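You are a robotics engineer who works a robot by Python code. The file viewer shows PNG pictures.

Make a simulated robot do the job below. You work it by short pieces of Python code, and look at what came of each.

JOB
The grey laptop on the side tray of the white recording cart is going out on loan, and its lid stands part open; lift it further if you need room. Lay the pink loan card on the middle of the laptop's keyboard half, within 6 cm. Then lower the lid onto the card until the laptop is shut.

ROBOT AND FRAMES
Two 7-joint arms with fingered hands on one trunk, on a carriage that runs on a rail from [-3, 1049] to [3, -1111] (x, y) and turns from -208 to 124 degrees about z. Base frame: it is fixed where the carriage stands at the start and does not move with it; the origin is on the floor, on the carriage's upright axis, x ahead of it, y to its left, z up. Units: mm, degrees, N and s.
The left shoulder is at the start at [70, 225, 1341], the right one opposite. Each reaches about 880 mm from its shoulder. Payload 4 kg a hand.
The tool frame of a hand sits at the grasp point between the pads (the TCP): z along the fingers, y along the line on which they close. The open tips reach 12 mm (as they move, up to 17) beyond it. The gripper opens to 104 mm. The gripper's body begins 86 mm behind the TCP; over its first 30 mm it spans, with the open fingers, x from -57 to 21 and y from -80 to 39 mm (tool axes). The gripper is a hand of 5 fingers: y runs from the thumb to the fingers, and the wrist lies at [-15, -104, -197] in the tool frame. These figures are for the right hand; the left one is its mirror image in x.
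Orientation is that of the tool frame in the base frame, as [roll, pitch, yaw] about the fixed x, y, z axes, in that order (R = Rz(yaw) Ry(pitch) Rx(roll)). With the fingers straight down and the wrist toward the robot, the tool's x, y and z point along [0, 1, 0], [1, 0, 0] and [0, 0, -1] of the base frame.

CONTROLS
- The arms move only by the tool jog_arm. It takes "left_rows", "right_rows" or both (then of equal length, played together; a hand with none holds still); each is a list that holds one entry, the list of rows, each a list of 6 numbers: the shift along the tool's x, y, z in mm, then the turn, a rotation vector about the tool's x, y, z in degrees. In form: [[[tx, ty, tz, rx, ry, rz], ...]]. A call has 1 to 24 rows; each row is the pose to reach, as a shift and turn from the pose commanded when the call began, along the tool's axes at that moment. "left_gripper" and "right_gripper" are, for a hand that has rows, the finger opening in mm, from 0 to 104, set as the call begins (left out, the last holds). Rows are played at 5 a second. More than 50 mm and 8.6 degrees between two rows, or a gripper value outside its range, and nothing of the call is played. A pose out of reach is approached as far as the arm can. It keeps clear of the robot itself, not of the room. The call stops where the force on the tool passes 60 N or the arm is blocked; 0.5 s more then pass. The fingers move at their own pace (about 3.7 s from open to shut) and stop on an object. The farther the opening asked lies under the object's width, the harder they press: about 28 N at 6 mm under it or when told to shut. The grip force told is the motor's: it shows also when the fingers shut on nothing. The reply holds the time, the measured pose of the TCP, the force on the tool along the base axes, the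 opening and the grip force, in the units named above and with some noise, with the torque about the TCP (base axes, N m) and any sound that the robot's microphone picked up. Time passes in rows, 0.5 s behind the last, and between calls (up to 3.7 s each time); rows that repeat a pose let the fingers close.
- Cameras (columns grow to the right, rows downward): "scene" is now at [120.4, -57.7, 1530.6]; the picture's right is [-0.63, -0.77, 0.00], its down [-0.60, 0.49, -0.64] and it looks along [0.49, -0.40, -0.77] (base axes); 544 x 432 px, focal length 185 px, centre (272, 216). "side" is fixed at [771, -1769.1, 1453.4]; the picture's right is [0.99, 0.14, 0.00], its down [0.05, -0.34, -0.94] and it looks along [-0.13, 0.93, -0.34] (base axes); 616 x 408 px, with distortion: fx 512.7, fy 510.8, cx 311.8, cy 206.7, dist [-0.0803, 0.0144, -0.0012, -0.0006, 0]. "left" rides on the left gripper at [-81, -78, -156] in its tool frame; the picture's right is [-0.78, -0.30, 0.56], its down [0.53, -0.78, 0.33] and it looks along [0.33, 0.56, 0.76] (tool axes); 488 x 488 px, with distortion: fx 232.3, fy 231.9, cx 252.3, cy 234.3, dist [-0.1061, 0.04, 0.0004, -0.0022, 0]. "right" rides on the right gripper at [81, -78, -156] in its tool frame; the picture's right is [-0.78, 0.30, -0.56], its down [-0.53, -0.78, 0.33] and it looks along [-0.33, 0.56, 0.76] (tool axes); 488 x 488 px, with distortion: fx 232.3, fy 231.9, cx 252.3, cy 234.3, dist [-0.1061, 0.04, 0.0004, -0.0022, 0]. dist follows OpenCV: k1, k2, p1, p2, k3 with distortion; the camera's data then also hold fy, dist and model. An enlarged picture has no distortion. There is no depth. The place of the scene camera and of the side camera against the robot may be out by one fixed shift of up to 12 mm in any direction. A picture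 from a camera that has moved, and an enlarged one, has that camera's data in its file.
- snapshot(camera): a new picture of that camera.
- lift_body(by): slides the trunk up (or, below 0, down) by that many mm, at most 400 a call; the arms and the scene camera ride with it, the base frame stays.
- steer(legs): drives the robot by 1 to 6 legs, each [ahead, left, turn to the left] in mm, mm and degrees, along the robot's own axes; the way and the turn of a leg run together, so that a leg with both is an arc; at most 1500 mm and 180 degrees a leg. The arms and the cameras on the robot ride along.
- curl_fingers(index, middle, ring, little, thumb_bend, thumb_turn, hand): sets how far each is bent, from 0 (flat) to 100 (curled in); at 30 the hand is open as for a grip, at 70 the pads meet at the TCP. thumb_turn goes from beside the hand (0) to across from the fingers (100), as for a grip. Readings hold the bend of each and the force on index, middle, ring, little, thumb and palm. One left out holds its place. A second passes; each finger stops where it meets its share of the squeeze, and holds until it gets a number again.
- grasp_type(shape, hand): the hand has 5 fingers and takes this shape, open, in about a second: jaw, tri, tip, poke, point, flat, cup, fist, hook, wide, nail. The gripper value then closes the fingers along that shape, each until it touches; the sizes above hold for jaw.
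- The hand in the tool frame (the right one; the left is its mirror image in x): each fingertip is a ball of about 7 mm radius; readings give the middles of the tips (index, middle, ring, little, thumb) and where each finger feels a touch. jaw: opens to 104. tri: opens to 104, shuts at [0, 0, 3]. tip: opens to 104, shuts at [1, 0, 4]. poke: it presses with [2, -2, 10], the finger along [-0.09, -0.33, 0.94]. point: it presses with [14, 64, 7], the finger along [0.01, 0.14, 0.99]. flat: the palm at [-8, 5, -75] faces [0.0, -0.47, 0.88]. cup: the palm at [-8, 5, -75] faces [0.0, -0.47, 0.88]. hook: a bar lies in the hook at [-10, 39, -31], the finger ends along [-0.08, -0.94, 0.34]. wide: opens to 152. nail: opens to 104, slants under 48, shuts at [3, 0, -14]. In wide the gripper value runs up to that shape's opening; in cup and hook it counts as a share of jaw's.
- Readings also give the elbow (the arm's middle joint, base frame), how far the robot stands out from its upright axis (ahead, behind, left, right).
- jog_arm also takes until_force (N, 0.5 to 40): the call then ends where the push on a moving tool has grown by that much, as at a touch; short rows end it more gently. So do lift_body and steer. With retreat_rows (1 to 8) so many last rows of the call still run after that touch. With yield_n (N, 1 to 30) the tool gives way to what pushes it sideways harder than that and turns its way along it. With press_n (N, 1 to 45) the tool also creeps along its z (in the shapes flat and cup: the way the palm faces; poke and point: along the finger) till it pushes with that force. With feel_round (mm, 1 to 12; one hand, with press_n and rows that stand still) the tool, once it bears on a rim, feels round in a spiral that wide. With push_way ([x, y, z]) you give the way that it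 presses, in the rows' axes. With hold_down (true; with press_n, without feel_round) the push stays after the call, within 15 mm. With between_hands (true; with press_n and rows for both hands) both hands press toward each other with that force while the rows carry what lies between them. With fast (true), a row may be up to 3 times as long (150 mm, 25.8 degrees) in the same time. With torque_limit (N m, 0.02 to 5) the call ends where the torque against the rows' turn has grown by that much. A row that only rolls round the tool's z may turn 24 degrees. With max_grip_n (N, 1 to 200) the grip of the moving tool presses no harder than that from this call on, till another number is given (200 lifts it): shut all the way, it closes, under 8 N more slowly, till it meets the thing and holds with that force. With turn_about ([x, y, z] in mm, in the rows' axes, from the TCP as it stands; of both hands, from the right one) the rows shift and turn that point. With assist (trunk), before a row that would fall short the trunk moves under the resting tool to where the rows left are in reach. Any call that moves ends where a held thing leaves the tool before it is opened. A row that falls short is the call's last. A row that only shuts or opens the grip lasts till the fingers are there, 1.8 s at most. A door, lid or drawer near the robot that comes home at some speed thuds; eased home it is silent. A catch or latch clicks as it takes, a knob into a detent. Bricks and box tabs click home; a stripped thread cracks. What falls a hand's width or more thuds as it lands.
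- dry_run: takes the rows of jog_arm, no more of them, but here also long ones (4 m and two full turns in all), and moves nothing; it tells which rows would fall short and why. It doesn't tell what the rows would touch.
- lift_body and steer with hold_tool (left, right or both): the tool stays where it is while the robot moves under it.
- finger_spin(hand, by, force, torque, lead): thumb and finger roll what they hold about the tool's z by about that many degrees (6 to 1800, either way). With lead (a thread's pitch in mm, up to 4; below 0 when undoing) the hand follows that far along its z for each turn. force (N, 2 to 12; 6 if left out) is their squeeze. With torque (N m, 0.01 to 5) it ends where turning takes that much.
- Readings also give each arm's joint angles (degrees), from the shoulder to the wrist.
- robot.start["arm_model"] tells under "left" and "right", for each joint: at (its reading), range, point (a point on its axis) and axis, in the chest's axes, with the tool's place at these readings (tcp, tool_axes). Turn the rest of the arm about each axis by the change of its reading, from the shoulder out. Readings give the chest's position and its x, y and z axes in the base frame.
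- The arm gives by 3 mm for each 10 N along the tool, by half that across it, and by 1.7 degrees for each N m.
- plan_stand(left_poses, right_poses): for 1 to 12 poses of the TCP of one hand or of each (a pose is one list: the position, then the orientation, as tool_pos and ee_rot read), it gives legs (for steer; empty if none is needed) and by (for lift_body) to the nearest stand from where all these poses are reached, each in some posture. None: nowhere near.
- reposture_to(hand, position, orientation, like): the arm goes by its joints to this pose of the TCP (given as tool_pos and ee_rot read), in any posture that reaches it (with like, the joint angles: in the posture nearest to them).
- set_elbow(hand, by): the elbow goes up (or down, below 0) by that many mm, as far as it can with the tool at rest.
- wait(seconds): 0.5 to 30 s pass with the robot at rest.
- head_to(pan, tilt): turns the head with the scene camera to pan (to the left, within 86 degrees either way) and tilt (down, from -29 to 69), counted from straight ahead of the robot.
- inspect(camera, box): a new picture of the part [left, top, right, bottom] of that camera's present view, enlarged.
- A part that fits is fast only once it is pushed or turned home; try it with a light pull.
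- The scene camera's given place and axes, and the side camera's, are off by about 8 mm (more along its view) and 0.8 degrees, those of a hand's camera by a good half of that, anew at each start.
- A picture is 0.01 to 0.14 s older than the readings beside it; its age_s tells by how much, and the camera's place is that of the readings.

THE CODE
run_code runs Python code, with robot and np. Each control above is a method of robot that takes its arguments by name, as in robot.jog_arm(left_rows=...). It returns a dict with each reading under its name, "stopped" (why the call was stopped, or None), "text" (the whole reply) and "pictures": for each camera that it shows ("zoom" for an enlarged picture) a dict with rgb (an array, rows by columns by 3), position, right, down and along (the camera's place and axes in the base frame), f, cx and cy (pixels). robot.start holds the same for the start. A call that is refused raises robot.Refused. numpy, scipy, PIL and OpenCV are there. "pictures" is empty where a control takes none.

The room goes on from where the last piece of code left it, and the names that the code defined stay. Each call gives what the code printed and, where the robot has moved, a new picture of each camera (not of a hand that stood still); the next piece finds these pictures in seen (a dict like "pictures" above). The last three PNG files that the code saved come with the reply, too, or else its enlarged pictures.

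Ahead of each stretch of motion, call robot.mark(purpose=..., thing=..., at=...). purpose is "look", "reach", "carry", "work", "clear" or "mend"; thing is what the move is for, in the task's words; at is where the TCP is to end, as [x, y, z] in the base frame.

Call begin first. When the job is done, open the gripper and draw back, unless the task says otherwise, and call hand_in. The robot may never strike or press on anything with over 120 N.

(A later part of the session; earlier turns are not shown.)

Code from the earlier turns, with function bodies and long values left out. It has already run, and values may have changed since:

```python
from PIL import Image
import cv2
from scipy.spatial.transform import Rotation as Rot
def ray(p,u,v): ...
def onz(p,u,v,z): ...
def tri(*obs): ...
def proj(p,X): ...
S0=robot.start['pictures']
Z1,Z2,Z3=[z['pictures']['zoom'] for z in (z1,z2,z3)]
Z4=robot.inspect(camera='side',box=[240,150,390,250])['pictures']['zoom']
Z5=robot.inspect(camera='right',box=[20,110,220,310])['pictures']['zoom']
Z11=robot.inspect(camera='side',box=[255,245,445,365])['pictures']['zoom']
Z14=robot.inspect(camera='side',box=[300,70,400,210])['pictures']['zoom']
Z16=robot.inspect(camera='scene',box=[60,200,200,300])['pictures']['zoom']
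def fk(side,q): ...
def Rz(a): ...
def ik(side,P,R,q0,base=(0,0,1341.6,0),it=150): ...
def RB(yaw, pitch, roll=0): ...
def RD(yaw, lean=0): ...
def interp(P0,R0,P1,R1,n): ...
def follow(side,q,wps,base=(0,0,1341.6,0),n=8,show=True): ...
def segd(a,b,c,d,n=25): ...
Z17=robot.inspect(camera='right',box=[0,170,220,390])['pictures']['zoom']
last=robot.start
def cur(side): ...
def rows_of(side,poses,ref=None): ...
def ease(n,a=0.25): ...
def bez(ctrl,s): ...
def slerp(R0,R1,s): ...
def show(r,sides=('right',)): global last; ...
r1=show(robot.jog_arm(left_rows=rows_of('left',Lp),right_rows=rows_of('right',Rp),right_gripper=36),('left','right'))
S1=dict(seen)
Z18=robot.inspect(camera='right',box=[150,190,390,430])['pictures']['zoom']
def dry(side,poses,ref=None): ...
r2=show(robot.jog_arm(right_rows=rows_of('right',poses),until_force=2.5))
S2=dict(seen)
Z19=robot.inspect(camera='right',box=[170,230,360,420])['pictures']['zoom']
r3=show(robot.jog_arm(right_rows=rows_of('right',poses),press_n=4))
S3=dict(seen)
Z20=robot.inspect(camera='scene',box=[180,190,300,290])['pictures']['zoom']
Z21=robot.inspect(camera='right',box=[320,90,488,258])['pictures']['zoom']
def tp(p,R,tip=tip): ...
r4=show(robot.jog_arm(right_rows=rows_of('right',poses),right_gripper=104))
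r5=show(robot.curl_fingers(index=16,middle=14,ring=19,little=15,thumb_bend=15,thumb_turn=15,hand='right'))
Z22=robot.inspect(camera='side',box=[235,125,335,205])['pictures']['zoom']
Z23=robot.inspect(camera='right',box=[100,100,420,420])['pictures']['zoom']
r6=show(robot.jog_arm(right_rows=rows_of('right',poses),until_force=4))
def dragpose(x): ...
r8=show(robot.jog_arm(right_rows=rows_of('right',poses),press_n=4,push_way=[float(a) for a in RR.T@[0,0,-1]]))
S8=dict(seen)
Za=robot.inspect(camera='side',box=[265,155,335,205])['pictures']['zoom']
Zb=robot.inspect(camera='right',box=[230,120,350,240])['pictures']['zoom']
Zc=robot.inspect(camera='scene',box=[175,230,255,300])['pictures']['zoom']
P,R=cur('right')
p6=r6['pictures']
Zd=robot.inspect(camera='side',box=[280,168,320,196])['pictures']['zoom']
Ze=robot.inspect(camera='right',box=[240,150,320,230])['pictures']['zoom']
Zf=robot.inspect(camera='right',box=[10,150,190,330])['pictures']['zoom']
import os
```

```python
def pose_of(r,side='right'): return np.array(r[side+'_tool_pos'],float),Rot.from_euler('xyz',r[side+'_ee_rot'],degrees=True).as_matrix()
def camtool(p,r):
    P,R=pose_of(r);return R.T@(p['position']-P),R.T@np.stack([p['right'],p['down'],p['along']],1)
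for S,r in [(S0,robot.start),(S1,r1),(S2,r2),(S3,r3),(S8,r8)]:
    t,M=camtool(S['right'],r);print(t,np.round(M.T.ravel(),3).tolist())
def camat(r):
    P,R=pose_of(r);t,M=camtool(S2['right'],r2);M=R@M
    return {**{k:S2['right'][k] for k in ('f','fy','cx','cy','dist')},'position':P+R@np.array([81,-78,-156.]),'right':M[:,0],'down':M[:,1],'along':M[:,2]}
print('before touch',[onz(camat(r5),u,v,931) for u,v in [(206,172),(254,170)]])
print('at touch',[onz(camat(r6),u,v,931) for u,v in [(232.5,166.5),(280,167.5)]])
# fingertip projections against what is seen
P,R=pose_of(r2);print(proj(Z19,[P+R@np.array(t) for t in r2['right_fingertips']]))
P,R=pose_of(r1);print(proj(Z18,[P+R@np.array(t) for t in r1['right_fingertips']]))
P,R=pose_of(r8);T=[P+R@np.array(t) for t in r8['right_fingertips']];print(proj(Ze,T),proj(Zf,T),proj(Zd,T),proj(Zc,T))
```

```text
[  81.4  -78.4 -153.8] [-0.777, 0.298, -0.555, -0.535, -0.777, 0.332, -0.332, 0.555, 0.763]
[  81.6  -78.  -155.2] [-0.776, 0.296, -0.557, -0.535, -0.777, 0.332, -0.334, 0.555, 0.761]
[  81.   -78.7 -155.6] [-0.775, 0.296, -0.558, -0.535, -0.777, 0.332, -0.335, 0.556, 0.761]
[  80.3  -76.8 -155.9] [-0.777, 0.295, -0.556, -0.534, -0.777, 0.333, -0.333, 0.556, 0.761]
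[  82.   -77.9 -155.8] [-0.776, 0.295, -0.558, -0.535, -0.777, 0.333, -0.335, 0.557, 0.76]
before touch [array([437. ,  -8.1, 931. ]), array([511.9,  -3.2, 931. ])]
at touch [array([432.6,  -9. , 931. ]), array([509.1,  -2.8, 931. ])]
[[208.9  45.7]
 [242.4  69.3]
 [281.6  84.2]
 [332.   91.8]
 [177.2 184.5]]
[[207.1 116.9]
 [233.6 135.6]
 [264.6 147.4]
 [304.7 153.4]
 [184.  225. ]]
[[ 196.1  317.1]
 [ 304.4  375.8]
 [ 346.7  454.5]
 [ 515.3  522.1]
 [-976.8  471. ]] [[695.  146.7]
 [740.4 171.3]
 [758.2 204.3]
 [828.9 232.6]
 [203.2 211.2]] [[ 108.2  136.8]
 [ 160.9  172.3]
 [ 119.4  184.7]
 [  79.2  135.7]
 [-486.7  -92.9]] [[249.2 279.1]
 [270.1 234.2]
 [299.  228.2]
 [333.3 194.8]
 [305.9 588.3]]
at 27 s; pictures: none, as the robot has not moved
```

```python
from scipy.optimize import least_squares
def corr(p,c):
    M=np.stack([p['right'],p['down'],p['along']],1);M2=M@Rot.from_rotvec(np.radians(c[3:6])).as_matrix()
    return {**p,'position':np.array(p['position'])+M@c[:3],'right':M2[:,0],'down':M2[:,1],'along':M2[:,2]}
def tips(r,side='right'):
    P,R=pose_of(r,side);return [P+R@np.array(t) for t in r[side+'_fingertips']]
OBS=[]
def ob(cam,p,**k):
    for n,uv in k.items(): OBS.append((cam,p,n,uv))
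ob('right',Z5,FL=(181,114),FR=(393,248),NR=(326,351),NL=(65,211),pNL=(391,400))
ob('right',Z18,FL=(131,59),NL=(62,190),pNL=(331,342))
ob('right',Z19,NL=(74,68),NR=(269,438),FR=(390,277));ob('right',S2['right'],pNL=(296,459))
ob('right',S3['right'],FL=(157.5,162),NL=(166.5,251),FR=(274,181),pFL=(283,143))
ob('right',S0['right'],pFL=(220,195))
ob('right',Z21,bFL=(112,151),bFR=(228,184),hL=(222,349),tp1=(172,177),tp2=(194,221),tp3=(225,226),tp4=(204,184))
ob('scene',Z3,FL=(160,216),FR=(246,162),NR=(274,201),NL=(184,263),pNL=(304,186))
ob('scene',Z20,pNL=(281,298),pFL=(192,185),pNR=(459,176),pFR=(363,83))
ob('scene',Z1,tL=(225,184),tR=(384,81),hL=(239,364))
ob('side',Z4,FL=(292,125),NR=(181,166),NL=(207,122),pNL=(163,180),pFL=(345,188),pNR=(108,266),pFR=(312,275),tL=(262,118),tR=(248,340))
ob('side',Z11,bFL=(382,73),bFR=(442,321),tp1=(373,143),tp2=(287,143),tp3=(294,215),tp4=(387,216))
KN=[]
T=tips(r2);KN+=[('right',Z19,T[0],(208,51)),('right',Z19,T[1],(245,75)),('right',Z19,T[2],(286,92))]
T=tips(r1);KN+=[('right',Z18,T[0],(205,121)),('right',Z18,T[1],(233,138)),('right',Z18,T[2],(265,152)),('right',Z18,T[4],(178,236))]
T=tips(r8);KN+=[('right',Ze,T[0],(184,328)),('right',Zf,T[4],(125,203)),('side',Zd,T[2],(150,263)),('side',Zd,T[1],(194,236)),('scene',Zc,T[0],(252,288)),('scene',Zc,T[3],(333,203))]
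T=tips(r5);KN+=[('side',Z22,T[4],(145,267)),('side',Z22,T[0],(361,244)),('side',Z22,T[3],(397,236)),('right',Z23,T[4],(72,372))]
T=tips(robot.start,'left');KN+=[('side',Z14,T[4],(250,195))]
T=tips(robot.start);KN+=[('side',Z14,T[4],(24,250)),('scene',Z3,T[4],(351,164))]
def runBA():
    names=sorted({o[2] for o in OBS});cams=['right','scene','side']
    X0=[tri(*[(o[1],*o[3]) for o in OBS if o[2]==n])[0] for n in names]
    def res(x,verbose=False):
        C=dict(zip(cams,x[:18].reshape(3,6)));X=dict(zip(names,x[18:].reshape(-1,3)));out=[]
        for cam,p,n,uv in OBS+KN:
            Q=X[n] if isinstance(n,str) else n
            o,d=ray(corr(p,C[cam]),*uv);e=np.cross(d,Q-o);sg=(0.7 if isinstance(n,str) else 1.3)+np.linalg.norm(Q-o)/1500
            out+=list(e/sg)
            if verbose and np.linalg.norm(e)>3:print(cam,n,e)
        for n in ('FL','FR','NR','NL'): out.append((X[n][2]-926.6)/0.8)
        for cam,(a,b) in zip(cams,[(5,.5),(10,.8),(10,.8)]): out+=list(C[cam][:3]/a)+list(C[cam][3:]/b)
        return np.array(out)
    sol=least_squares(res,np.r_[np.zeros(18),np.ravel(X0)],loss='soft_l1',f_scale=2)
    res(sol.x,True)
    return dict(zip(cams,sol.x[:18].reshape(3,6))),dict(zip(names,sol.x[18:].reshape(-1,3)))
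CAL,PTS=runBA()
print({k:np.round(v,2).tolist() for k,v in CAL.items()});print(PTS)
H=lambda p:corr(p,CAL['right']);SC=lambda p:corr(p,CAL['scene']);SD=lambda p:corr(p,CAL['side'])
print('white',[onz(H(Z17),u,v,916) for u,v in [(0,189),(240,290),(465,386)]],'grey',[onz(H(Z17),u,v,878) for u,v in [(0,208),(240,306),(465,400)]])
print('card now',onz(SC(Zc),170,323,926),onz(SC(Zc),366,177,926),onz(H(Zb),56,204,926))
print('mon1',tri((SC(Z16),242,299),(SD(Z14),192,153)),tri((SC(Z1),214,247),(SD(Z14),84,239)))
```

```text
{'right': [-0.01, -0.16, 9.45, 0.32, 0.18, 0.52], 'scene': [3.15, -4.53, -2.88, 0.03, -0.17, 0.01], 'side': [-2.23, -4.08, 3.79, 0.41, -0.19, 0.34]}
{'FL': array([507. ,  -2.8, 926.7]), 'FR': array([ 506.9, -128. ,  927.4]), 'NL': array([431.9,  -2.2, 926.6]), 'NR': array([ 432.1, -127.6,  926.4]), 'bFL': array([ 751.6, -582. ,  882.6]), 'bFR': array([ 796.3, -923. ,  887.9]), 'hL': array([ 518.3, -606.4,  889.5]), 'pFL': array([ 573.2, -168.8,  926.2]), 'pFR': array([ 575.1, -368.2,  924.7]), 'pNL': array([ 425.6, -169.6,  925.5]), 'pNR': array([ 425. , -367.4,  924.5]), 'tL': array([ 579.8, -604.2, 1112. ]), 'tR': array([ 625.3, -938. , 1109.8]), 'tp1': array([ 748.7, -707.7,  887.7]), 'tp2': array([ 688.3, -712.6,  886.6]), 'tp3': array([ 701.4, -812.7,  887.6]), 'tp4': array([ 762.6, -807.5,  888.9])}
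white [array([364. , -10.9, 916. ]), array([ 364.7, -114.5,  916. ]), array([ 364.9, -249.3,  916. ])] grey [array([360.5,  -3.1, 878. ]), array([ 361.4, -118.7,  878. ]), array([ 361.5, -269.5,  878. ])]
card now [445.9 -11.5 926. ] [ 453.3 -137.4  926. ] [445.6 -11.7 926. ]
mon1 (array([ 487.1,  103. , 1118.7]), array([5., 5.])) (array([ 477.7, -479.4, 1146.6]), array([0.5, 0.5]))
at 27 s; pictures: none, as the robot has not moved
```

```python
PR,RR=cur('right');s=ease(11)
Rt=RD(22,8);tip=np.array([-10,71,-4.])
Pa,_=tp([540,-89,950],Rt,tip)
robot.mark(purpose='mend',thing='pink loan card',at=[float(a) for a in Pa-[0,0,18]])
poses=list(zip(bez([PR,PR+[0,0,40],PR+[0,0,30],Pa+[0,0,25],Pa],s),slerp(RR,Rt,s)))
print(np.array([p for p,_ in poses]))
r9=show(robot.jog_arm(right_rows=rows_of('right',poses)))
r10=show(robot.curl_fingers(middle=7,ring=27,hand='right'))
print(tips(r10))
```

```text
[[ 364.2  -86.8  919.6]
 [ 364.9  -86.9  930.2]
 [ 372.7  -88.3  942.4]
 [ 386.8  -90.8  947.2]
 [ 401.6  -93.4  949.2]
 [ 416.6  -96.1  950. ]
 [ 431.5  -98.7  950. ]
 [ 446.4 -101.4  949. ]
 [ 461.  -104.   946. ]
 [ 469.9 -105.6  940.8]
 [ 471.6 -105.9  936.2]]
stopped: None
t: 29.4
right_tool_pos: [473.0, -106.0, 935.2]
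right_ee_rot: [172.6, 0.2, 111.7]
right_ft_force: [-0.1, -0.3, -0.5]
right_ft_torque: [0.01, 0.02, 0.01]
right_opening: 152.1
right_grip_force: 0.1
right_shape: fingers
right_bend: [19.0, 14.0, 19.0, 14.0, 13.0, 20.0]
right_finger forces: [0.0, 0.0, 0.0, 0.1, 0.0, 0.0]
right_fingertips: [[8.0, 73.3, -5.5], [-11.2, 86.4, -4.4], [-28.6, 74.1, -6.4], [-48.2, 66.5, -26.3], [102.5, -49.9, -66.4]]
right_joint angles: [5.0, 24.3, -30.1, 119.0, 11.5, -66.5, 18.0]
right_elbow: [115.9, -354.9, 1033.3]
right joints allow a turn about the tool's z of: [60.0, -230.0]
trunk travel left (down, up): [-837.0, 103.0]
robot x, y, heading: [-1.1, -1.5, 0.3]
stands out: [567.0, 228.0, 1269.0, 1332.0]
chest position: [-0.5, -0.2, 1341.9]
chest axes: [[1.0, 0.0, 0.0001], [0.0, 1.0, 0.0001], [-0.0001, -0.0001, 1.0]]
head pan, tilt: [-39.3, 50.3]
stopped: None
t: 30.3
right_tool_pos: [472.9, -105.7, 935.5]
right_ee_rot: [172.5, 0.2, 111.7]
right_ft_force: [0.0, 0.4, 0.1]
right_mean force: [0.25, 0.08, -0.17]
right_ft_torque: [0.03, -0.02, 0.01]
right_opening: 152.1
right_grip_force: 0.0
right_shape: fingers
right_bend: [19.0, 7.0, 27.0, 14.0, 13.0, 20.0]
right_finger forces: [0.1, 0.0, 0.0, 0.1, 0.0, 0.1]
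right_fingertips: [[8.0, 73.3, -5.5], [-11.0, 97.5, -10.7], [-27.1, 63.5, -1.2], [-48.2, 66.5, -26.3], [102.5, -49.9, -66.4]]
right_joint angles: [5.0, 24.3, -30.1, 119.1, 11.4, -66.5, 18.0]
right_elbow: [112.1, -356.4, 1031.7]
trunk travel left (down, up): [-837.0, 103.0]
robot x, y, heading: [-1.1, -1.5, 0.3]
stands out: [577.0, 228.0, 1269.0, 1332.0]
chest position: [-0.4, -0.1, 1341.9]
chest axes: [[1.0, 0.0, 0.0], [0.0, 1.0, 0.0], [0.0, 0.0, 1.0]]
head pan, tilt: [-39.3, 50.3]
[array([536.8, -71.6, 950.5]), array([565.5, -80.6, 958.9]), array([ 541.3, -107.6,  945.1]), array([ 548.7, -127.3,  970.4]), array([380.9, -31.8, 994.5])]
at 30 s; pictures: scene, right, side
```

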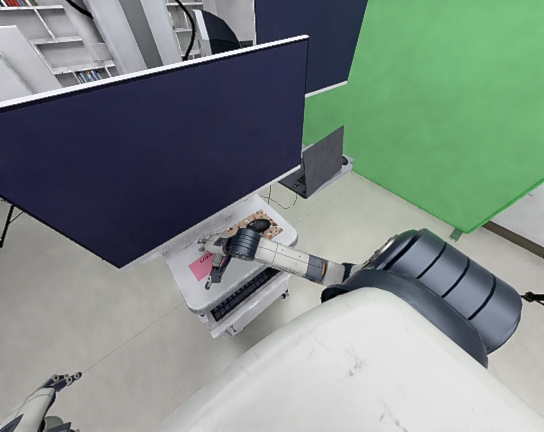

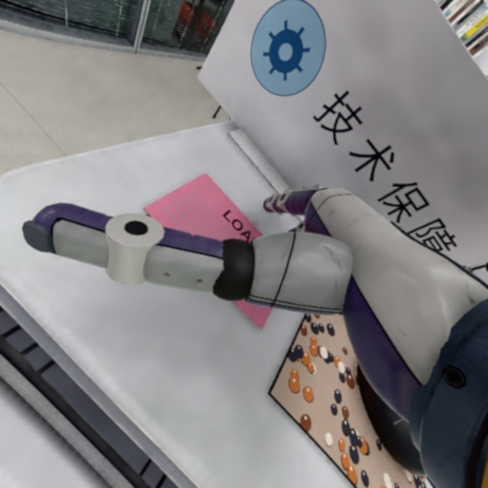

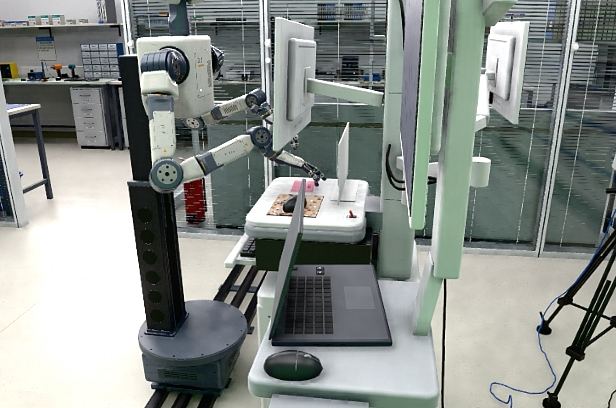

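```python
S10=dict(seen)
print([onz(H(S10['right']),u,v,926.5) for u,v in [(143.5,207),(206,173),(262,330)]])
PR,RR=cur('right');T=tips(r10);d=T[0]-T[2];mid=(T[0]+T[2])/2;tipm=RR.T@(mid-PR)
ax=np.cross(d,[0,0,1]);ax/=np.linalg.norm(ax);ang=np.arctan2(d[2],np.hypot(*d[:2]))
Rt=Rz(-3)@Rot.from_rotvec(-ax*ang).as_matrix()@RR
print('levelled',Rt@RR.T@d)
Pa,_=tp([536,-89,938],Rt,tipm)
def arcpose(phi,P0,R0,c0=np.array([487,-72,0.]),Rr=141,phi0=-3.4):
    ctr=c0+Rr*np.array([np.sin(np.radians(phi0)),np.cos(np.radians(phi0)),0]);M=Rz(-(phi-phi0))
    return ctr+M@(P0-ctr),M@R0
Pc=Pa-[6,0,6]
dry('right',[(Pa,Rt)]+[arcpose(f,Pc,Rt) for f in (0,15,30,38,45)])
print([arcpose(f,Pc,Rt)[0] for f in (0,45)])
s=ease(5)
poses=list(zip(bez([PR,Pa],s),slerp(RR,Rt,s)))+[(Pa-[0,0,d_],Rt) for d_ in np.arange(1.5,9.1,1.5)]
r11=show(robot.jog_arm(right_rows=rows_of('right',poses),until_force=3));print(tips(r11))
```

```text
[array([449.5, -12.4, 926.5]), array([524.2,  -8.7, 926.5]), array([ 456.4, -139. ,  926.5])]
levelled [-2.6 36.6 -0. ]
every row is in reach
[array([ 453.1, -102.1,  921. ]), array([339.7, -34. , 921. ])]
stopped: stopped in row 11 (right hand): the force on the tool changed by as much as was asked; the commanded pose now lies on the row's line, as far along as the tool got
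t: 33.5
right_tool_pos: [467.7, -103.1, 919.8]
right_ee_rot: [174.0, 8.3, 108.8]
right_ft_force: [-0.7, 0.4, 0.6]
right_ft_torque: [-0.01, -0.02, 0.0]
right_opening: 153.3
right_grip_force: 0.1
right_shape: fingers
right_bend: [16.0, 7.0, 27.0, 14.0, 13.0, 20.0]
right_finger forces: [0.1, 0.1, 0.7, 0.1, 0.0, 0.0]
right_fingertips: [[8.1, 76.8, -5.5], [-11.0, 97.5, -10.7], [-26.5, 64.6, -0.9], [-48.2, 66.5, -26.3], [102.5, -49.9, -66.4]]
right_touch: [-, -, [-25.9, 63.8, 5.5], -, -]
right_joint angles: [4.5, 20.5, -34.7, 117.7, -2.3, -70.9, 20.0]
right_elbow: [111.3, -334.1, 1020.2]
right joints allow a turn about the tool's z of: [60.0, -240.0]
trunk travel left (down, up): [-837.0, 103.0]
robot x, y, heading: [-1.1, -1.5, 0.3]
stands out: [572.0, 228.0, 1269.0, 1332.0]
chest position: [-0.6, -0.2, 1341.9]
chest axes: [[1.0, 0.0, 0.0001], [0.0, 1.0, 0.0001], [-0.0001, -0.0001, 1.0]]
head pan, tilt: [-39.3, 50.3]
stopped in row 11 (right hand): the force on the tool changed by as much as was asked; the commanded pose now lies on the row's line, as far along as the tool got
[array([536.2, -69.2, 932. ]), array([561. , -79.7, 942. ]), array([ 536.5, -106.2,  931.2]), array([ 541.5, -123.3,  959.5]), array([378.6, -17. , 965.2])]
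at 33 s; pictures: scene, right, side
```

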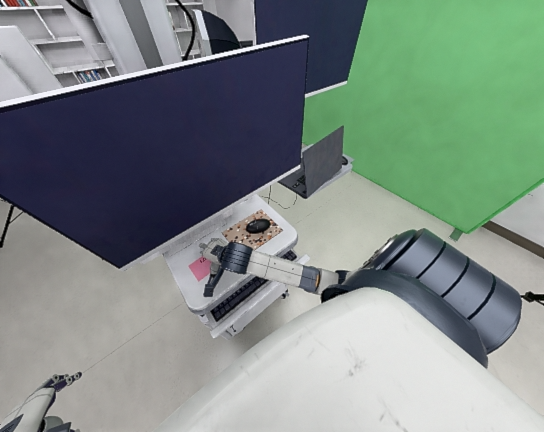

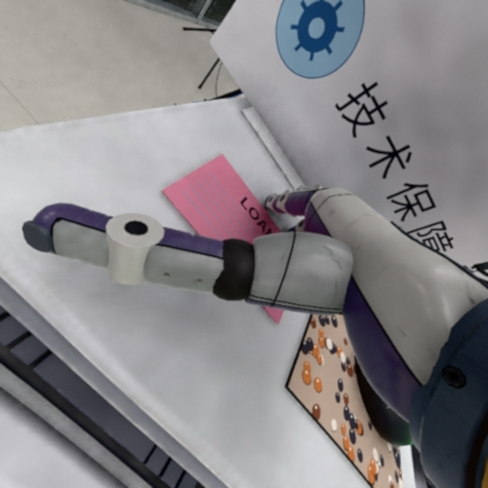

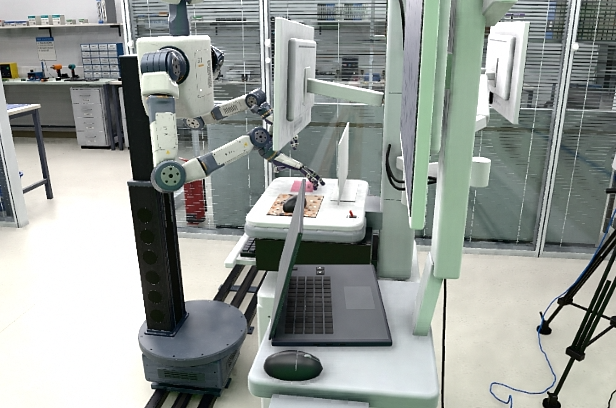

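```python
PR,RR=cur('right');T=tips(r11);mid=(T[0]+T[2])/2;tipm=RR.T@(mid-PR)
Rp0=Rot.from_euler('x',-1.0,degrees=True).as_matrix()@RR
Pp0,_=tp(mid-[4,0,0],Rp0,tipm)
AP=lambda f:arcpose(f,Pp0,Rp0,np.array([490.5,-74,0]),145,-3)
robot.mark(purpose='work',thing='pink loan card',at=[float(a) for a in AP(45)[0]])
poses=[(PR,RR)]+[AP(-4+19*x) for x in ease(12)]
r12=show(robot.jog_arm(right_rows=rows_of('right',poses),press_n=3,push_way=[float(a) for a in RR.T@[0,0,-1]]));print(tips(r12))
```

```text
stopped: None
t: 36.6
right_tool_pos: [410.8, -88.9, 919.6]
right_ee_rot: [174.6, 9.5, 91.2]
right_ft_force: [0.4, -0.7, 1.4]
right_ft_torque: [-0.04, -0.08, -0.03]
right_opening: 155.4
right_grip_force: 0.9
right_shape: fingers
right_bend: [15.0, 7.0, 26.0, 14.0, 13.0, 20.0]
right_finger forces: [0.0, 0.1, 1.1, 0.1, 0.0, 0.0]
right_fingertips: [[5.7, 78.3, -7.6], [-11.0, 97.5, -10.7], [-28.0, 65.7, -1.1], [-48.2, 66.5, -26.3], [102.5, -49.9, -66.4]]
right_touch: [-, -, [-26.9, 64.4, 4.4], -, -]
right_joint angles: [-4.3, 11.1, -38.7, 122.2, -26.2, -82.5, 32.9]
right_elbow: [61.0, -279.2, 1004.1]
right joints allow a turn about the tool's z of: [40.0, -270.0]
trunk travel left (down, up): [-837.0, 103.0]
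robot x, y, heading: [-1.1, -1.5, 0.3]
stands out: [516.0, 228.0, 1269.0, 1332.0]
chest position: [-0.5, -0.2, 1341.9]
chest axes: [[1.0, 0.0, 0.0001], [0.0, 1.0, 0.0001], [-0.0001, -0.0001, 1.0]]
head pan, tilt: [-39.3, 50.3]
[array([487.9, -79.2, 933.4]), array([507. , -94.5, 941. ]), array([ 476.6, -113.9,  931.4]), array([ 475.4, -129.7,  959.6]), array([352.6,  21.1, 963.2])]
at 37 s; pictures: scene, right, side
```

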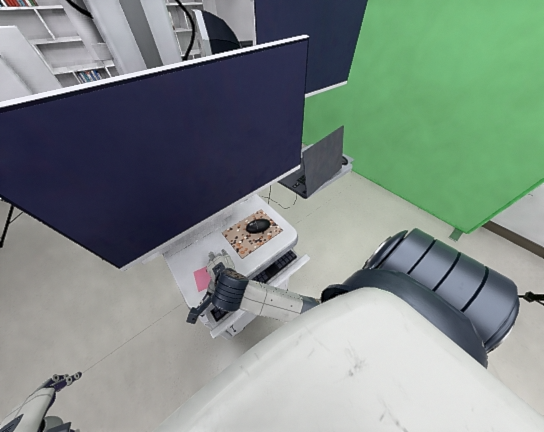

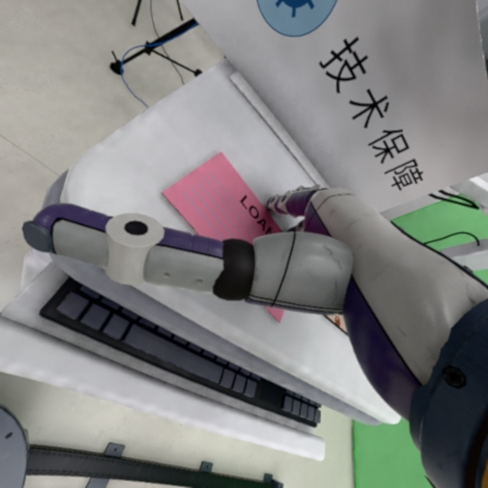

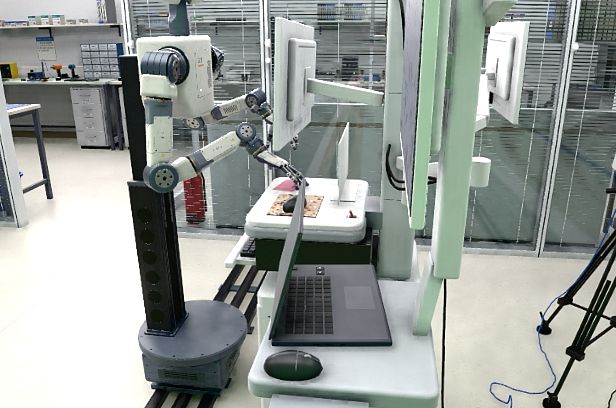

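```python
CW,CL=75,125
def pinkmask(rgb):
    a=rgb.astype(int);m=((a[...,0]-a[...,1]>38)&(a[...,0]-a[...,2]>14)&(a[...,2]-a[...,1]>8)&(a[...,0]>80)).astype(np.uint8)
    return cv2.morphologyEx(cv2.morphologyEx(m,cv2.MORPH_OPEN,np.ones((2,2))),cv2.MORPH_CLOSE,np.ones((5,5)))
def fitflat(p,z,x0):
    cs,_=cv2.findContours(pinkmask(p['rgb']),cv2.RETR_EXTERNAL,cv2.CHAIN_APPROX_NONE)
    pts=np.vstack([c[:,0] for c in cs if cv2.contourArea(c)>30])[::2]
    Q=np.array([onz(p,u,v,z)[:2] for u,v in pts])
    def res(x):
        L=(Q-x[:2])@Rz(x[2])[:2,:2];return np.max(np.abs(L)-[CW/2,CL/2],axis=1)
    x=np.array(x0,float)
    for fs in (4,1.5,0.5): x=least_squares(res,x,loss='cauchy',f_scale=fs).x
    return x,(np.abs(res(x))<1).mean()
S12=dict(seen)
Zg=robot.inspect(camera='right',box=[130,130,340,340])['pictures']['zoom']
print(fitflat(H(Zg),926.5,[440,-72,-15]),[onz(H(S12['right']),u,v,926.5) for u,v in [(162,192),(221,152),(280,321)]])
print(fitflat(H(S10['right']),926.5,[490,-74,3]))
```

```text
(array([439.7, -69.2, -12.2]), np.float64(0.5739795918367347)) [array([417. ,  -0.3, 926.5]), array([489.9, -16.1, 926.5]), array([ 392.2, -123. ,  926.5])]
(array([490.1, -74.1,   3.4]), np.float64(0.5617283950617284))
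at 37 s; pictures: 068_zoom.png
```

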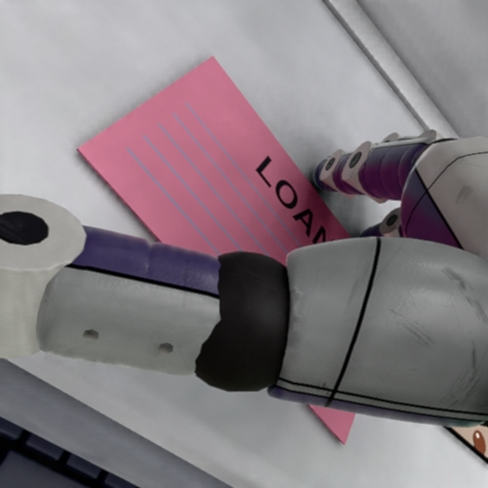

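```python
PR,RR=cur('right');T=tips(r12);tr=RR.T@(T[2]-PR)
e=np.array([396,-128,T[2][2]])
poses=[tp(T[2]+(e-T[2])*x,Rz(-20*x)@RR,tr) for x in ease(16)]
dry('right',poses)
robot.mark(purpose='work',thing='pink loan card',at=[float(a) for a in poses[-1][0]])
r13=show(robot.jog_arm(right_rows=rows_of('right',poses),press_n=2.5,push_way=[float(a) for a in RR.T@[0,0,-1]]));print(tips(r13))
Zg=robot.inspect(camera='right',box=[120,120,380,380])['pictures']['zoom']
print(fitflat(H(Zg),926.5,[386,-75,-36]))
```

```text
every row is in reach
stopped: None
t: 40.6
right_tool_pos: [343.4, -80.7, 920.0]
right_ee_rot: [174.4, 9.5, 70.7]
right_ft_force: [-0.9, -1.4, 2.8]
right_ft_torque: [-0.03, -0.25, -0.11]
right_opening: 153.6
right_grip_force: 1.7
right_shape: fingers
right_bend: [21.0, 7.0, 27.0, 14.0, 13.0, 20.0]
right_finger forces: [3.3, 0.0, 0.0, 0.0, 0.0, 0.0]
right_fingertips: [[3.7, 71.7, -3.7], [-11.0, 97.5, -10.7], [-28.0, 63.7, -1.6], [-48.2, 66.5, -26.3], [102.5, -49.9, -66.4]]
right_touch: [[3.7, 71.4, 1.1], -, -, -, -]
right_joint angles: [-14.0, 2.5, -44.0, 123.4, -48.8, -92.4, 47.0]
right_elbow: [2.5, -225.6, 1008.8]
right joints allow a turn about the tool's z of: [20.0, -310.0]
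trunk travel left (down, up): [-837.0, 103.0]
robot x, y, heading: [-1.1, -1.5, 0.3]
stands out: [443.0, 228.0, 1269.0, 1332.0]
chest position: [-0.6, -0.1, 1341.9]
chest axes: [[1.0, -0.0001, 0.0002], [0.0001, 1.0, 0.0], [-0.0002, 0.0, 1.0]]
head pan, tilt: [-39.3, 50.3]
[array([412.2, -99.1, 929.9]), array([ 431.5, -119.5,  941.7]), array([ 394.4, -126.4,  932.3]), array([ 389.5, -141.5,  960.2]), array([327.2,  42.8, 963.5])]
(array([410.6, -29.7, -34.4]), np.float64(0.343042071197411))
at 41 s; pictures: scene, right, side, 071_zoom.png
```

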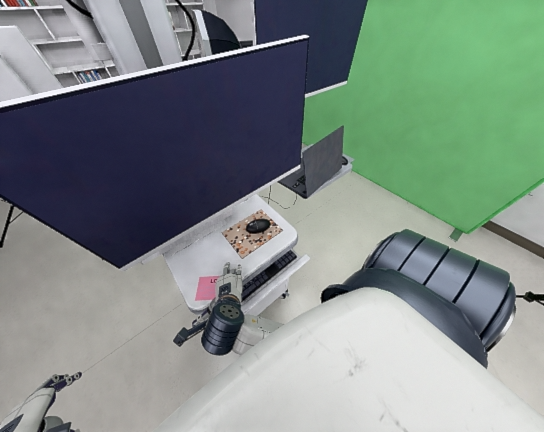

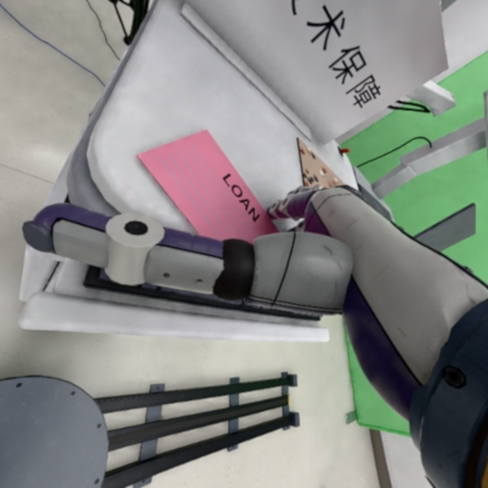

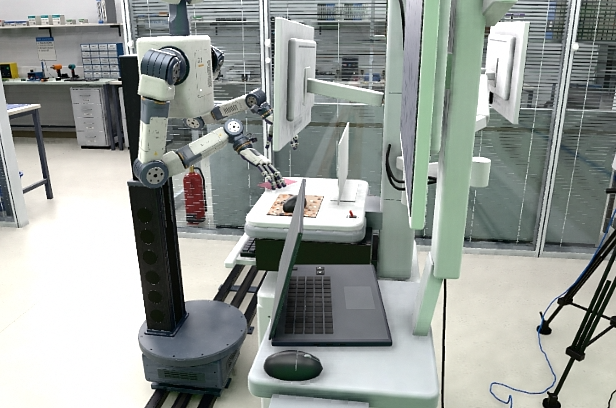

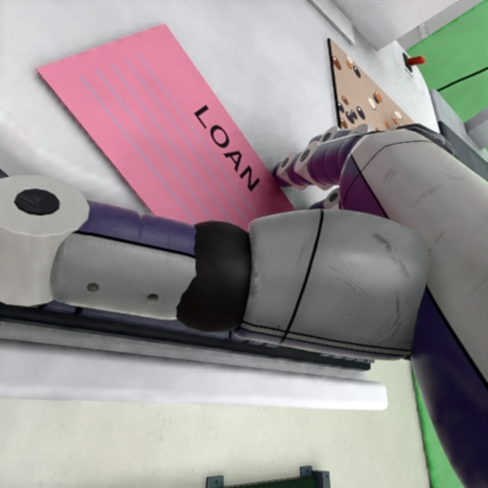

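```python
S13=dict(seen)
Za=robot.inspect(camera='side',box=[250,160,310,205])['pictures']['zoom']
Zc=robot.inspect(camera='scene',box=[175,250,255,320])['pictures']['zoom']
Zl=robot.snapshot(camera='left')['pictures']['left'];Image.fromarray(Zl['rgb']).save('c.png');Image.fromarray(Za['rgb']).save('a.png');Image.fromarray(Zc['rgb']).save('b.png')
```

```text
at 41 s; pictures: c.png, a.png, b.png
```

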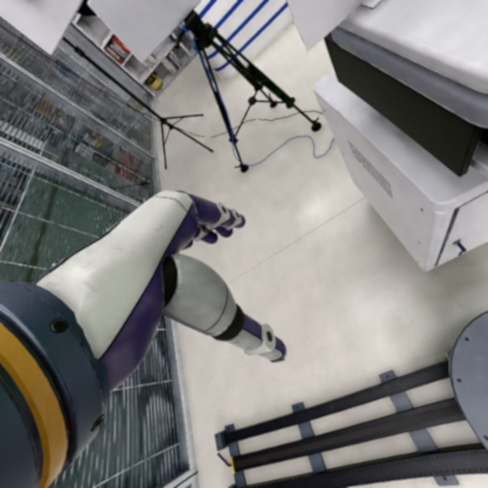

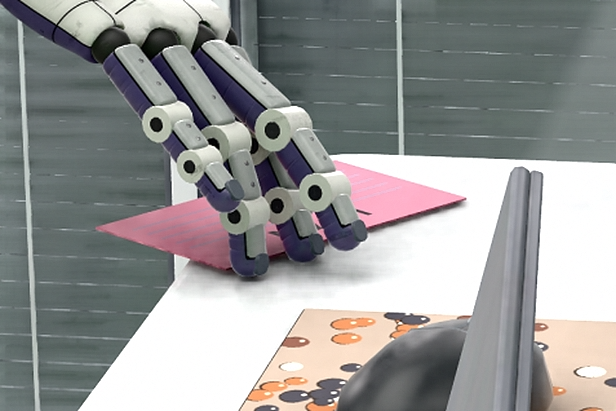

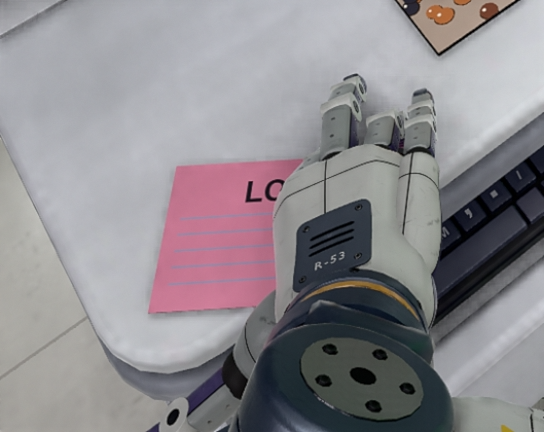

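```python
CC={'FL':[CW/2,CL/2,0],'FR':[CW/2,-CL/2,0],'NR':[-CW/2,-CL/2,0],'NL':[-CW/2,CL/2,0]}
def fit3d(obs,c,rv):
    def res(x):
        R=Rot.from_rotvec(x[3:]).as_matrix();out=[]
        for p,n,uv in obs:
            o,d=ray(p,*uv);Q=x[:3]+R@np.array(CC[n]);out+=list(np.cross(d,Q-o)/(0.7+np.linalg.norm(Q-o)/1500))
        return out
    sol=least_squares(res,np.r_[c,rv]);R=Rot.from_rotvec(sol.x[3:]).as_matrix()
    print('centre',sol.x[:3],'euler',Rot.from_matrix(R).as_euler('xyz',degrees=True),'res',np.abs(sol.fun).max())
    print({n:sol.x[:3]+R@np.array(v) for n,v in CC.items()})
    return sol.x[:3],R
c,R=fit3d([(SC(Zc),'FL',(177,166)),(H(Zg),'FL',(165,24)),(SD(Za),'FL',(466,199)),(SC(Zc),'NL',(149,313)),(H(Zg),'NL',(37,69)),(SD(Za),'NR',(95,229))],[390,-60,935],[0,0,-0.6])
m=c+R@[CW/2,0,0];n=R[:,0].copy();n[2]=0;n/=np.linalg.norm(n);print('flat centre',m-n*CW/2)
```

```text
centre [392.2 -52.3 927.3] euler [  0.9   0.2 -35.8] res 0.8851776837738735
{'FL': array([459.2, -23.5, 928.1]), 'FR': array([ 386.1, -124.9,  926.2]), 'NR': array([325.3, -81.1, 926.4]), 'NL': array([398.3,  20.3, 928.3])}
flat centre [392.2 -52.3 927.1]
at 41 s; pictures: none, as the robot has not moved
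```

```python
PR,RR=cur('right')
poses=[(PR+np.array([-14,0,0])*x,RR) for x in ease(6)]
robot.mark(purpose='work',thing='pink loan card',at=[float(a) for a in poses[-1][0]])
r14=show(robot.jog_arm(right_rows=rows_of('right',poses),press_n=2.0,push_way=[float(a) for a in RR.T@[0,0,-1]]));print(tips(r14))
Zg=robot.inspect(camera='right',box=[100,100,380,380])['pictures']['zoom']
print(fitflat(H(Zg),926.5,[381,-48,-39]))
Za=robot.inspect(camera='side',box=[250,160,310,205])['pictures']['zoom']
```

```text
stopped: None
t: 42.3
right_tool_pos: [331.3, -82.9, 919.1]
right_ee_rot: [174.1, 9.6, 70.6]
right_ft_force: [1.3, -0.1, 3.6]
right_ft_torque: [-0.03, -0.25, -0.02]
right_opening: 151.3
right_grip_force: 1.3
right_shape: fingers
right_bend: [19.0, 7.0, 27.0, 14.0, 13.0, 20.0]
right_finger forces: [3.2, 0.0, 0.3, 0.1, 0.1, 0.0]
right_fingertips: [[9.6, 73.4, -5.2], [-11.0, 97.5, -10.7], [-26.6, 63.4, -1.2], [-48.2, 66.5, -26.3], [102.5, -49.9, -66.4]]
right_touch: [[11.4, 72.3, -0.1], -, -, -, -]
right_joint angles: [-16.0, 3.2, -45.1, 124.6, -50.3, -92.2, 48.0]
right_elbow: [-6.3, -228.3, 1010.9]
right joints allow a turn about the tool's z of: [20.0, -310.0]
trunk travel left (down, up): [-837.0, 103.0]
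robot x, y, heading: [-1.1, -1.5, 0.3]
stands out: [429.0, 228.0, 1269.0, 1332.0]
chest position: [-0.5, -0.2, 1341.9]
chest axes: [[1.0, 0.0, 0.0001], [0.0, 1.0, 0.0001], [-0.0001, -0.0001, 1.0]]
head pan, tilt: [-39.3, 50.3]
[array([403.5, -96. , 930. ]), array([ 419.3, -121.7,  941.3]), array([ 382.4, -127.3,  931.1]), array([ 377.2, -143.6,  959.7]), array([315. ,  40.8, 962.1])]
(array([386.6, -47.7, -41.6]), np.float64(0.7451612903225806))
at 42 s; pictures: scene, right, side, 077_zoom.png, 078_zoom.png
```

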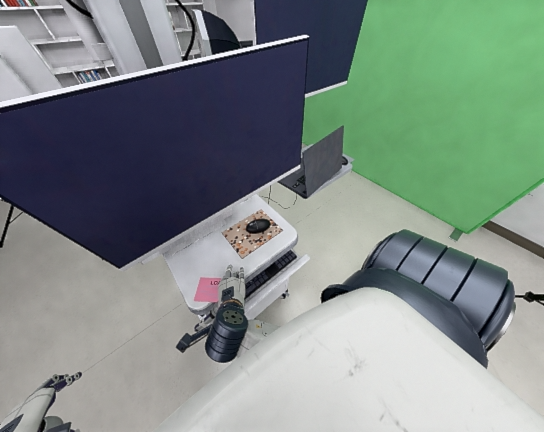

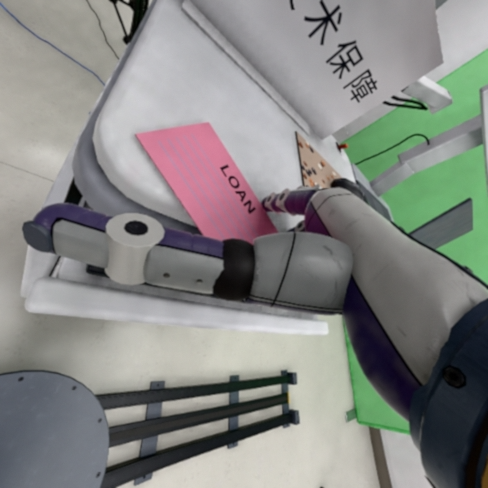

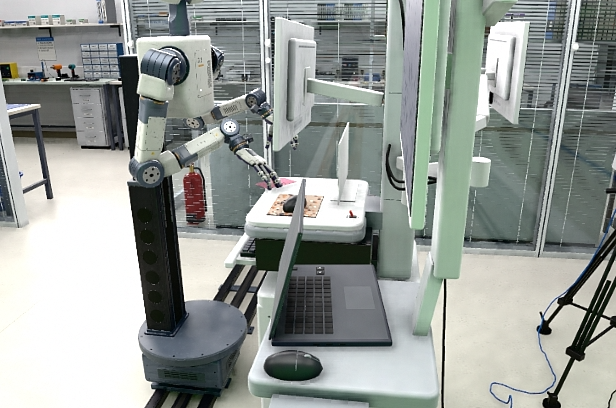

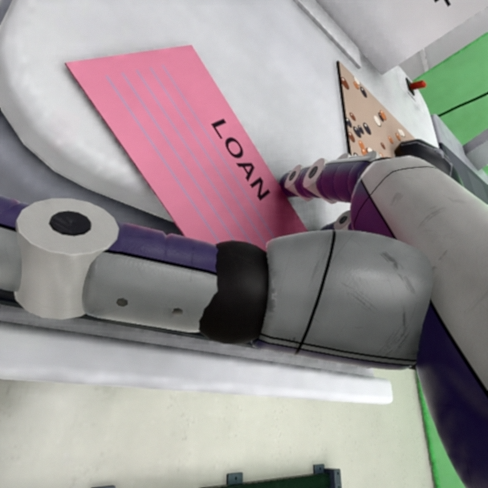

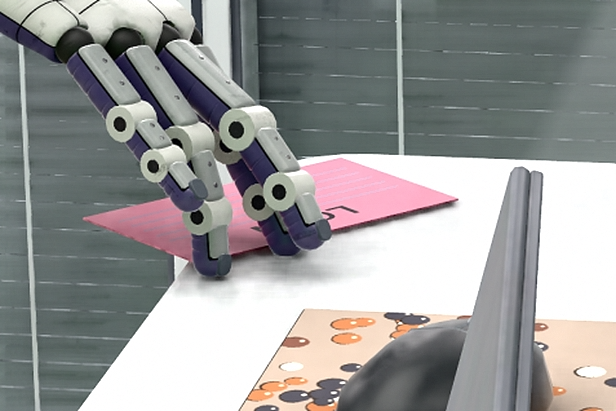

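```python
cc=np.array([386.6,-47.7,925.7]);Rc=Rz(-41.6)
YAW=58;RBp=RB(YAW,0)
Ppin=cc+Rc@[-17.5,-49.5,0]-RBp[:,2]*3;Ppre=Ppin-RBp[:,2]*42
def handpts(tp_,thumb_aside=False):
    S=[]
    for t,mx in zip(tp_[:4],(10,-10,-29,-47)):
        t=np.array(t);m=np.array([mx,32,-82.]);pip=(t+m)/2+[0,max(8,28-0.25*t[1]),-3]
        for a,b in((m,pip),(pip,t)):
            for x in (0,.33,.66,1):S.append((*(a+(b-a)*x),9))
    t=np.array(tp_[4]);m=np.array([5,-35,-100.])
    for x in np.linspace(0,1,6):S.append((*(m+(t-m)*x),18-9*x))
    for x in(5,-18,-42):
        for y,z in((20,-88),(-5,-100),(-30,-110)):S.append((x,y,z,18))
    S+=[(-15,-50,-125,36),(-15,-72,-153,38),(-15,-104,-197,48),(81,-78,-156,26)]
    return np.array(S)
JAW=lambda w:[[6,7+w/2,4],[-11,7+w/2,5],[-27,8+w/2,0],[-42,10+w/2,-12],[0,-8-w/2,3]]
def boxd(Q,lo,hi,R=np.eye(3),o=np.zeros(3)):
    L=(Q-o)@R;d=np.maximum(np.array(lo)-L,L-np.array(hi));return np.linalg.norm(np.maximum(d,0),axis=1)+np.minimum(d.max(1),0)
ENV={'top':([361,-435,865],[750,50,925]),'card':([-37.5,-62.5,-1],[37.5,62.5,1],Rc,cc),'mon1':([465,-485,1118],[530,110,1480]),'kb':([300,-430,760],[400,45,835]),'mouse':([455,-350,925],[530,-235,968])}
def clear(poses,S,env=None):
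    env=env or ENV;out={k:[] for k in env}
    for P,R in poses:
        Q=S[:,:3]@R.T+P
        for k,b in env.items():out[k].append((boxd(Q,*b)-S[:,3]).min())
    return {k:(int(min(v)),int(np.argmin(v))) for k,v in out.items()}
PR,RR=cur('right')
print(Ppin,Ppre,np.degrees(Rot.from_matrix(RBp@RR.T).magnitude()))
s=ease(30,0.2);sr=np.clip((s-0.08)/0.84,0,1)
path=list(zip(bez([PR,PR+[0,0,70],[300,-120,985],Ppre-RBp[:,2]*55+[0,0,5],Ppre],s),slerp(RR,RBp,sr)))
print(np.array([p for p,_ in path]))
print(clear(path[3:],handpts(last['right_fingertips'])));print(clear(path[7:],handpts(JAW(44))),clear(path[7:],handpts(JAW(104))))
dry('right',path[1::2]+[(Ppin,RBp)])
```

```text
[339.1 -75.6 925.7] [ 316.8 -111.3  925.7] 136.7151518904288
[[ 331.3  -82.9  920.4]
 [ 331.3  -82.9  922.5]
 [ 331.2  -83.   925.6]
 [ 331.   -83.2  929.5]
 [ 330.7  -83.7  934.3]
 [ 330.1  -84.4  939.6]
 [ 329.3  -85.4  944.8]
 [ 328.2  -86.8  949.9]
 [ 326.7  -88.7  954.7]
 [ 324.9  -91.2  959.1]
 [ 322.7  -94.2  963. ]
 [ 320.1  -97.9  965.9]
 [ 317.2 -102.1  967.6]
 [ 314.3 -106.6  968.1]
 [ 311.5 -111.1  967.4]
 [ 308.8 -115.4  965.7]
 [ 306.5 -119.5  963.1]
 [ 304.5 -123.3  959.8]
 [ 303.  -126.5  955.8]
 [ 301.9 -129.2  951.3]
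 [ 301.5 -130.9  946.2]
 [ 302.1 -131.3  940.9]
 [ 303.6 -130.1  936. ]
 [ 306.  -127.3  932. ]
 [ 308.7 -123.6  929.3]
 [ 311.3 -119.8  927.6]
 [ 313.4 -116.6  926.6]
 [ 315.  -114.1  926.1]
 [ 316.1 -112.3  925.8]
 [ 316.8 -111.3  925.7]]
{'top': (-6, 10), 'card': (6, 0), 'mon1': (87, 12), 'kb': (-10, 26), 'mouse': (78, 26)}
{'top': (9, 0), 'card': (7, 0), 'mon1': (95, 7), 'kb': (30, 22), 'mouse': (119, 6)} {'top': (3, 0), 'card': (3, 0), 'mon1': (95, 7), 'kb': (22, 22), 'mouse': (112, 5)}
every row is in reach
at 42 s; pictures: scene, side
```

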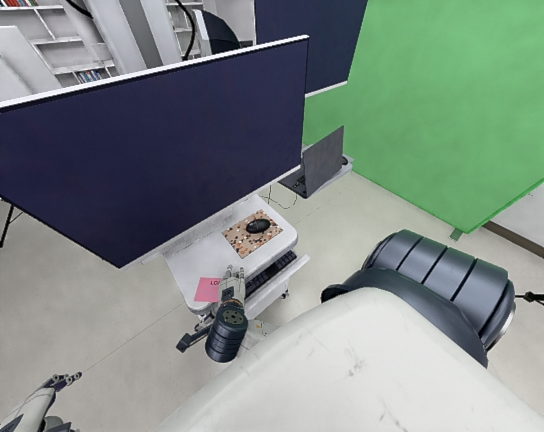

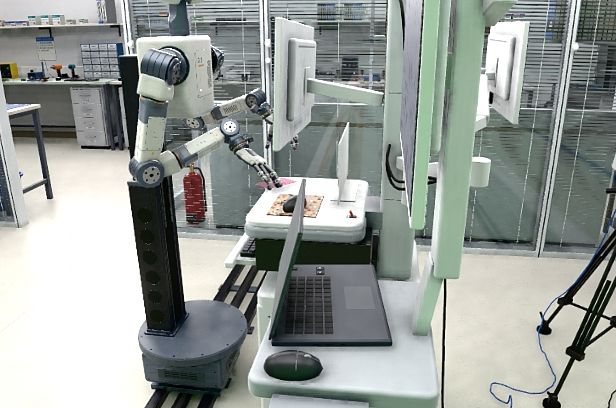

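```python
Pl=PR+[-8,-8,48]
p1=list(zip(bez([PR,PR+[2,-2,30],Pl],ease(5)),[RR]*5))
s=ease(23,0.18)
p2=list(zip(bez([Pl,[300,-110,975],[290,-140,965],Ppre-RBp[:,2]*45+[0,0,0],Ppre],s),slerp(RR,RBp,s)))
print(clear(p2[:15],handpts(last['right_fingertips'])));print(clear(p2,handpts(JAW(44))),clear(p2,handpts(JAW(104))))
dry('right',[p1[-1]]+p2)
print(max(np.diff(s))*136.7)
```

```text
{'top': (0, 8), 'card': (33, 5), 'mon1': (104, 12), 'kb': (17, 14), 'mouse': (87, 4)}
{'top': (27, 22), 'card': (29, 1), 'mon1': (107, 13), 'kb': (30, 22), 'mouse': (122, 8)} {'top': (13, 8), 'card': (26, 4), 'mon1': (107, 13), 'kb': (21, 19), 'mouse': (115, 8)}
every row is in reach
6.812948427794104
at 42 s; pictures: scene, side
```

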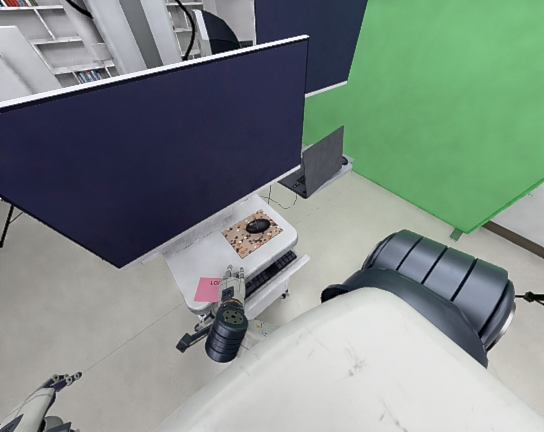

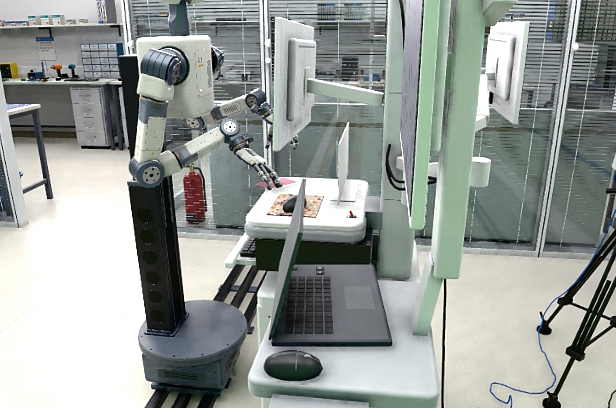

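```python
p2=list(zip(bez([Pl,[305,-105,995],[285,-145,970],Ppre-RBp[:,2]*45,Ppre],s),slerp(RR,RBp,s)))
print(clear(p2[:15],handpts(last['right_fingertips'])),clear(p2,handpts(JAW(104))))
t=robot.dry_run(right_rows=rows_of('right',[p1[-1]]+p2))['text'];print(t)
assert t.startswith('every')
robot.mark(purpose='reach',thing='pink loan card',at=[float(a) for a in Ppin])
r15=show(robot.jog_arm(right_rows=rows_of('right',p1)))
r16=show(robot.jog_arm(right_rows=rows_of('right',p2),right_gripper=36));print(tips(r16))
```

```text
{'top': (5, 8), 'card': (41, 5), 'mon1': (102, 11), 'kb': (20, 14), 'mouse': (87, 5)} {'top': (18, 9), 'card': (32, 0), 'mon1': (108, 13), 'kb': (21, 20), 'mouse': (116, 8)}
right hand would fall short: row 10, 11, 12 (row 10: joint 4 at its end (1 is at the shoulder); short by 6.0 mm and 6.0 degrees; another posture of the arm reaches the last pose; with assist the robot looks for a place from which the rows are in reach)
right fingertips at the last pose, as now bent (base frame): [[320.0, -119.0, 851.0], [299.0, -113.0, 828.0], [291.0, -97.0, 862.0], [259.0, -108.0, 858.0], [368.0, -220.0, 973.0]]
Traceback (most recent call last):
  File "code36", line 5, in <module>
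    assert t.startswith('every')
           ~~~~~~~~~~~~^^^^^^^^^
AssertionError
at 42 s; pictures: scene, side
```

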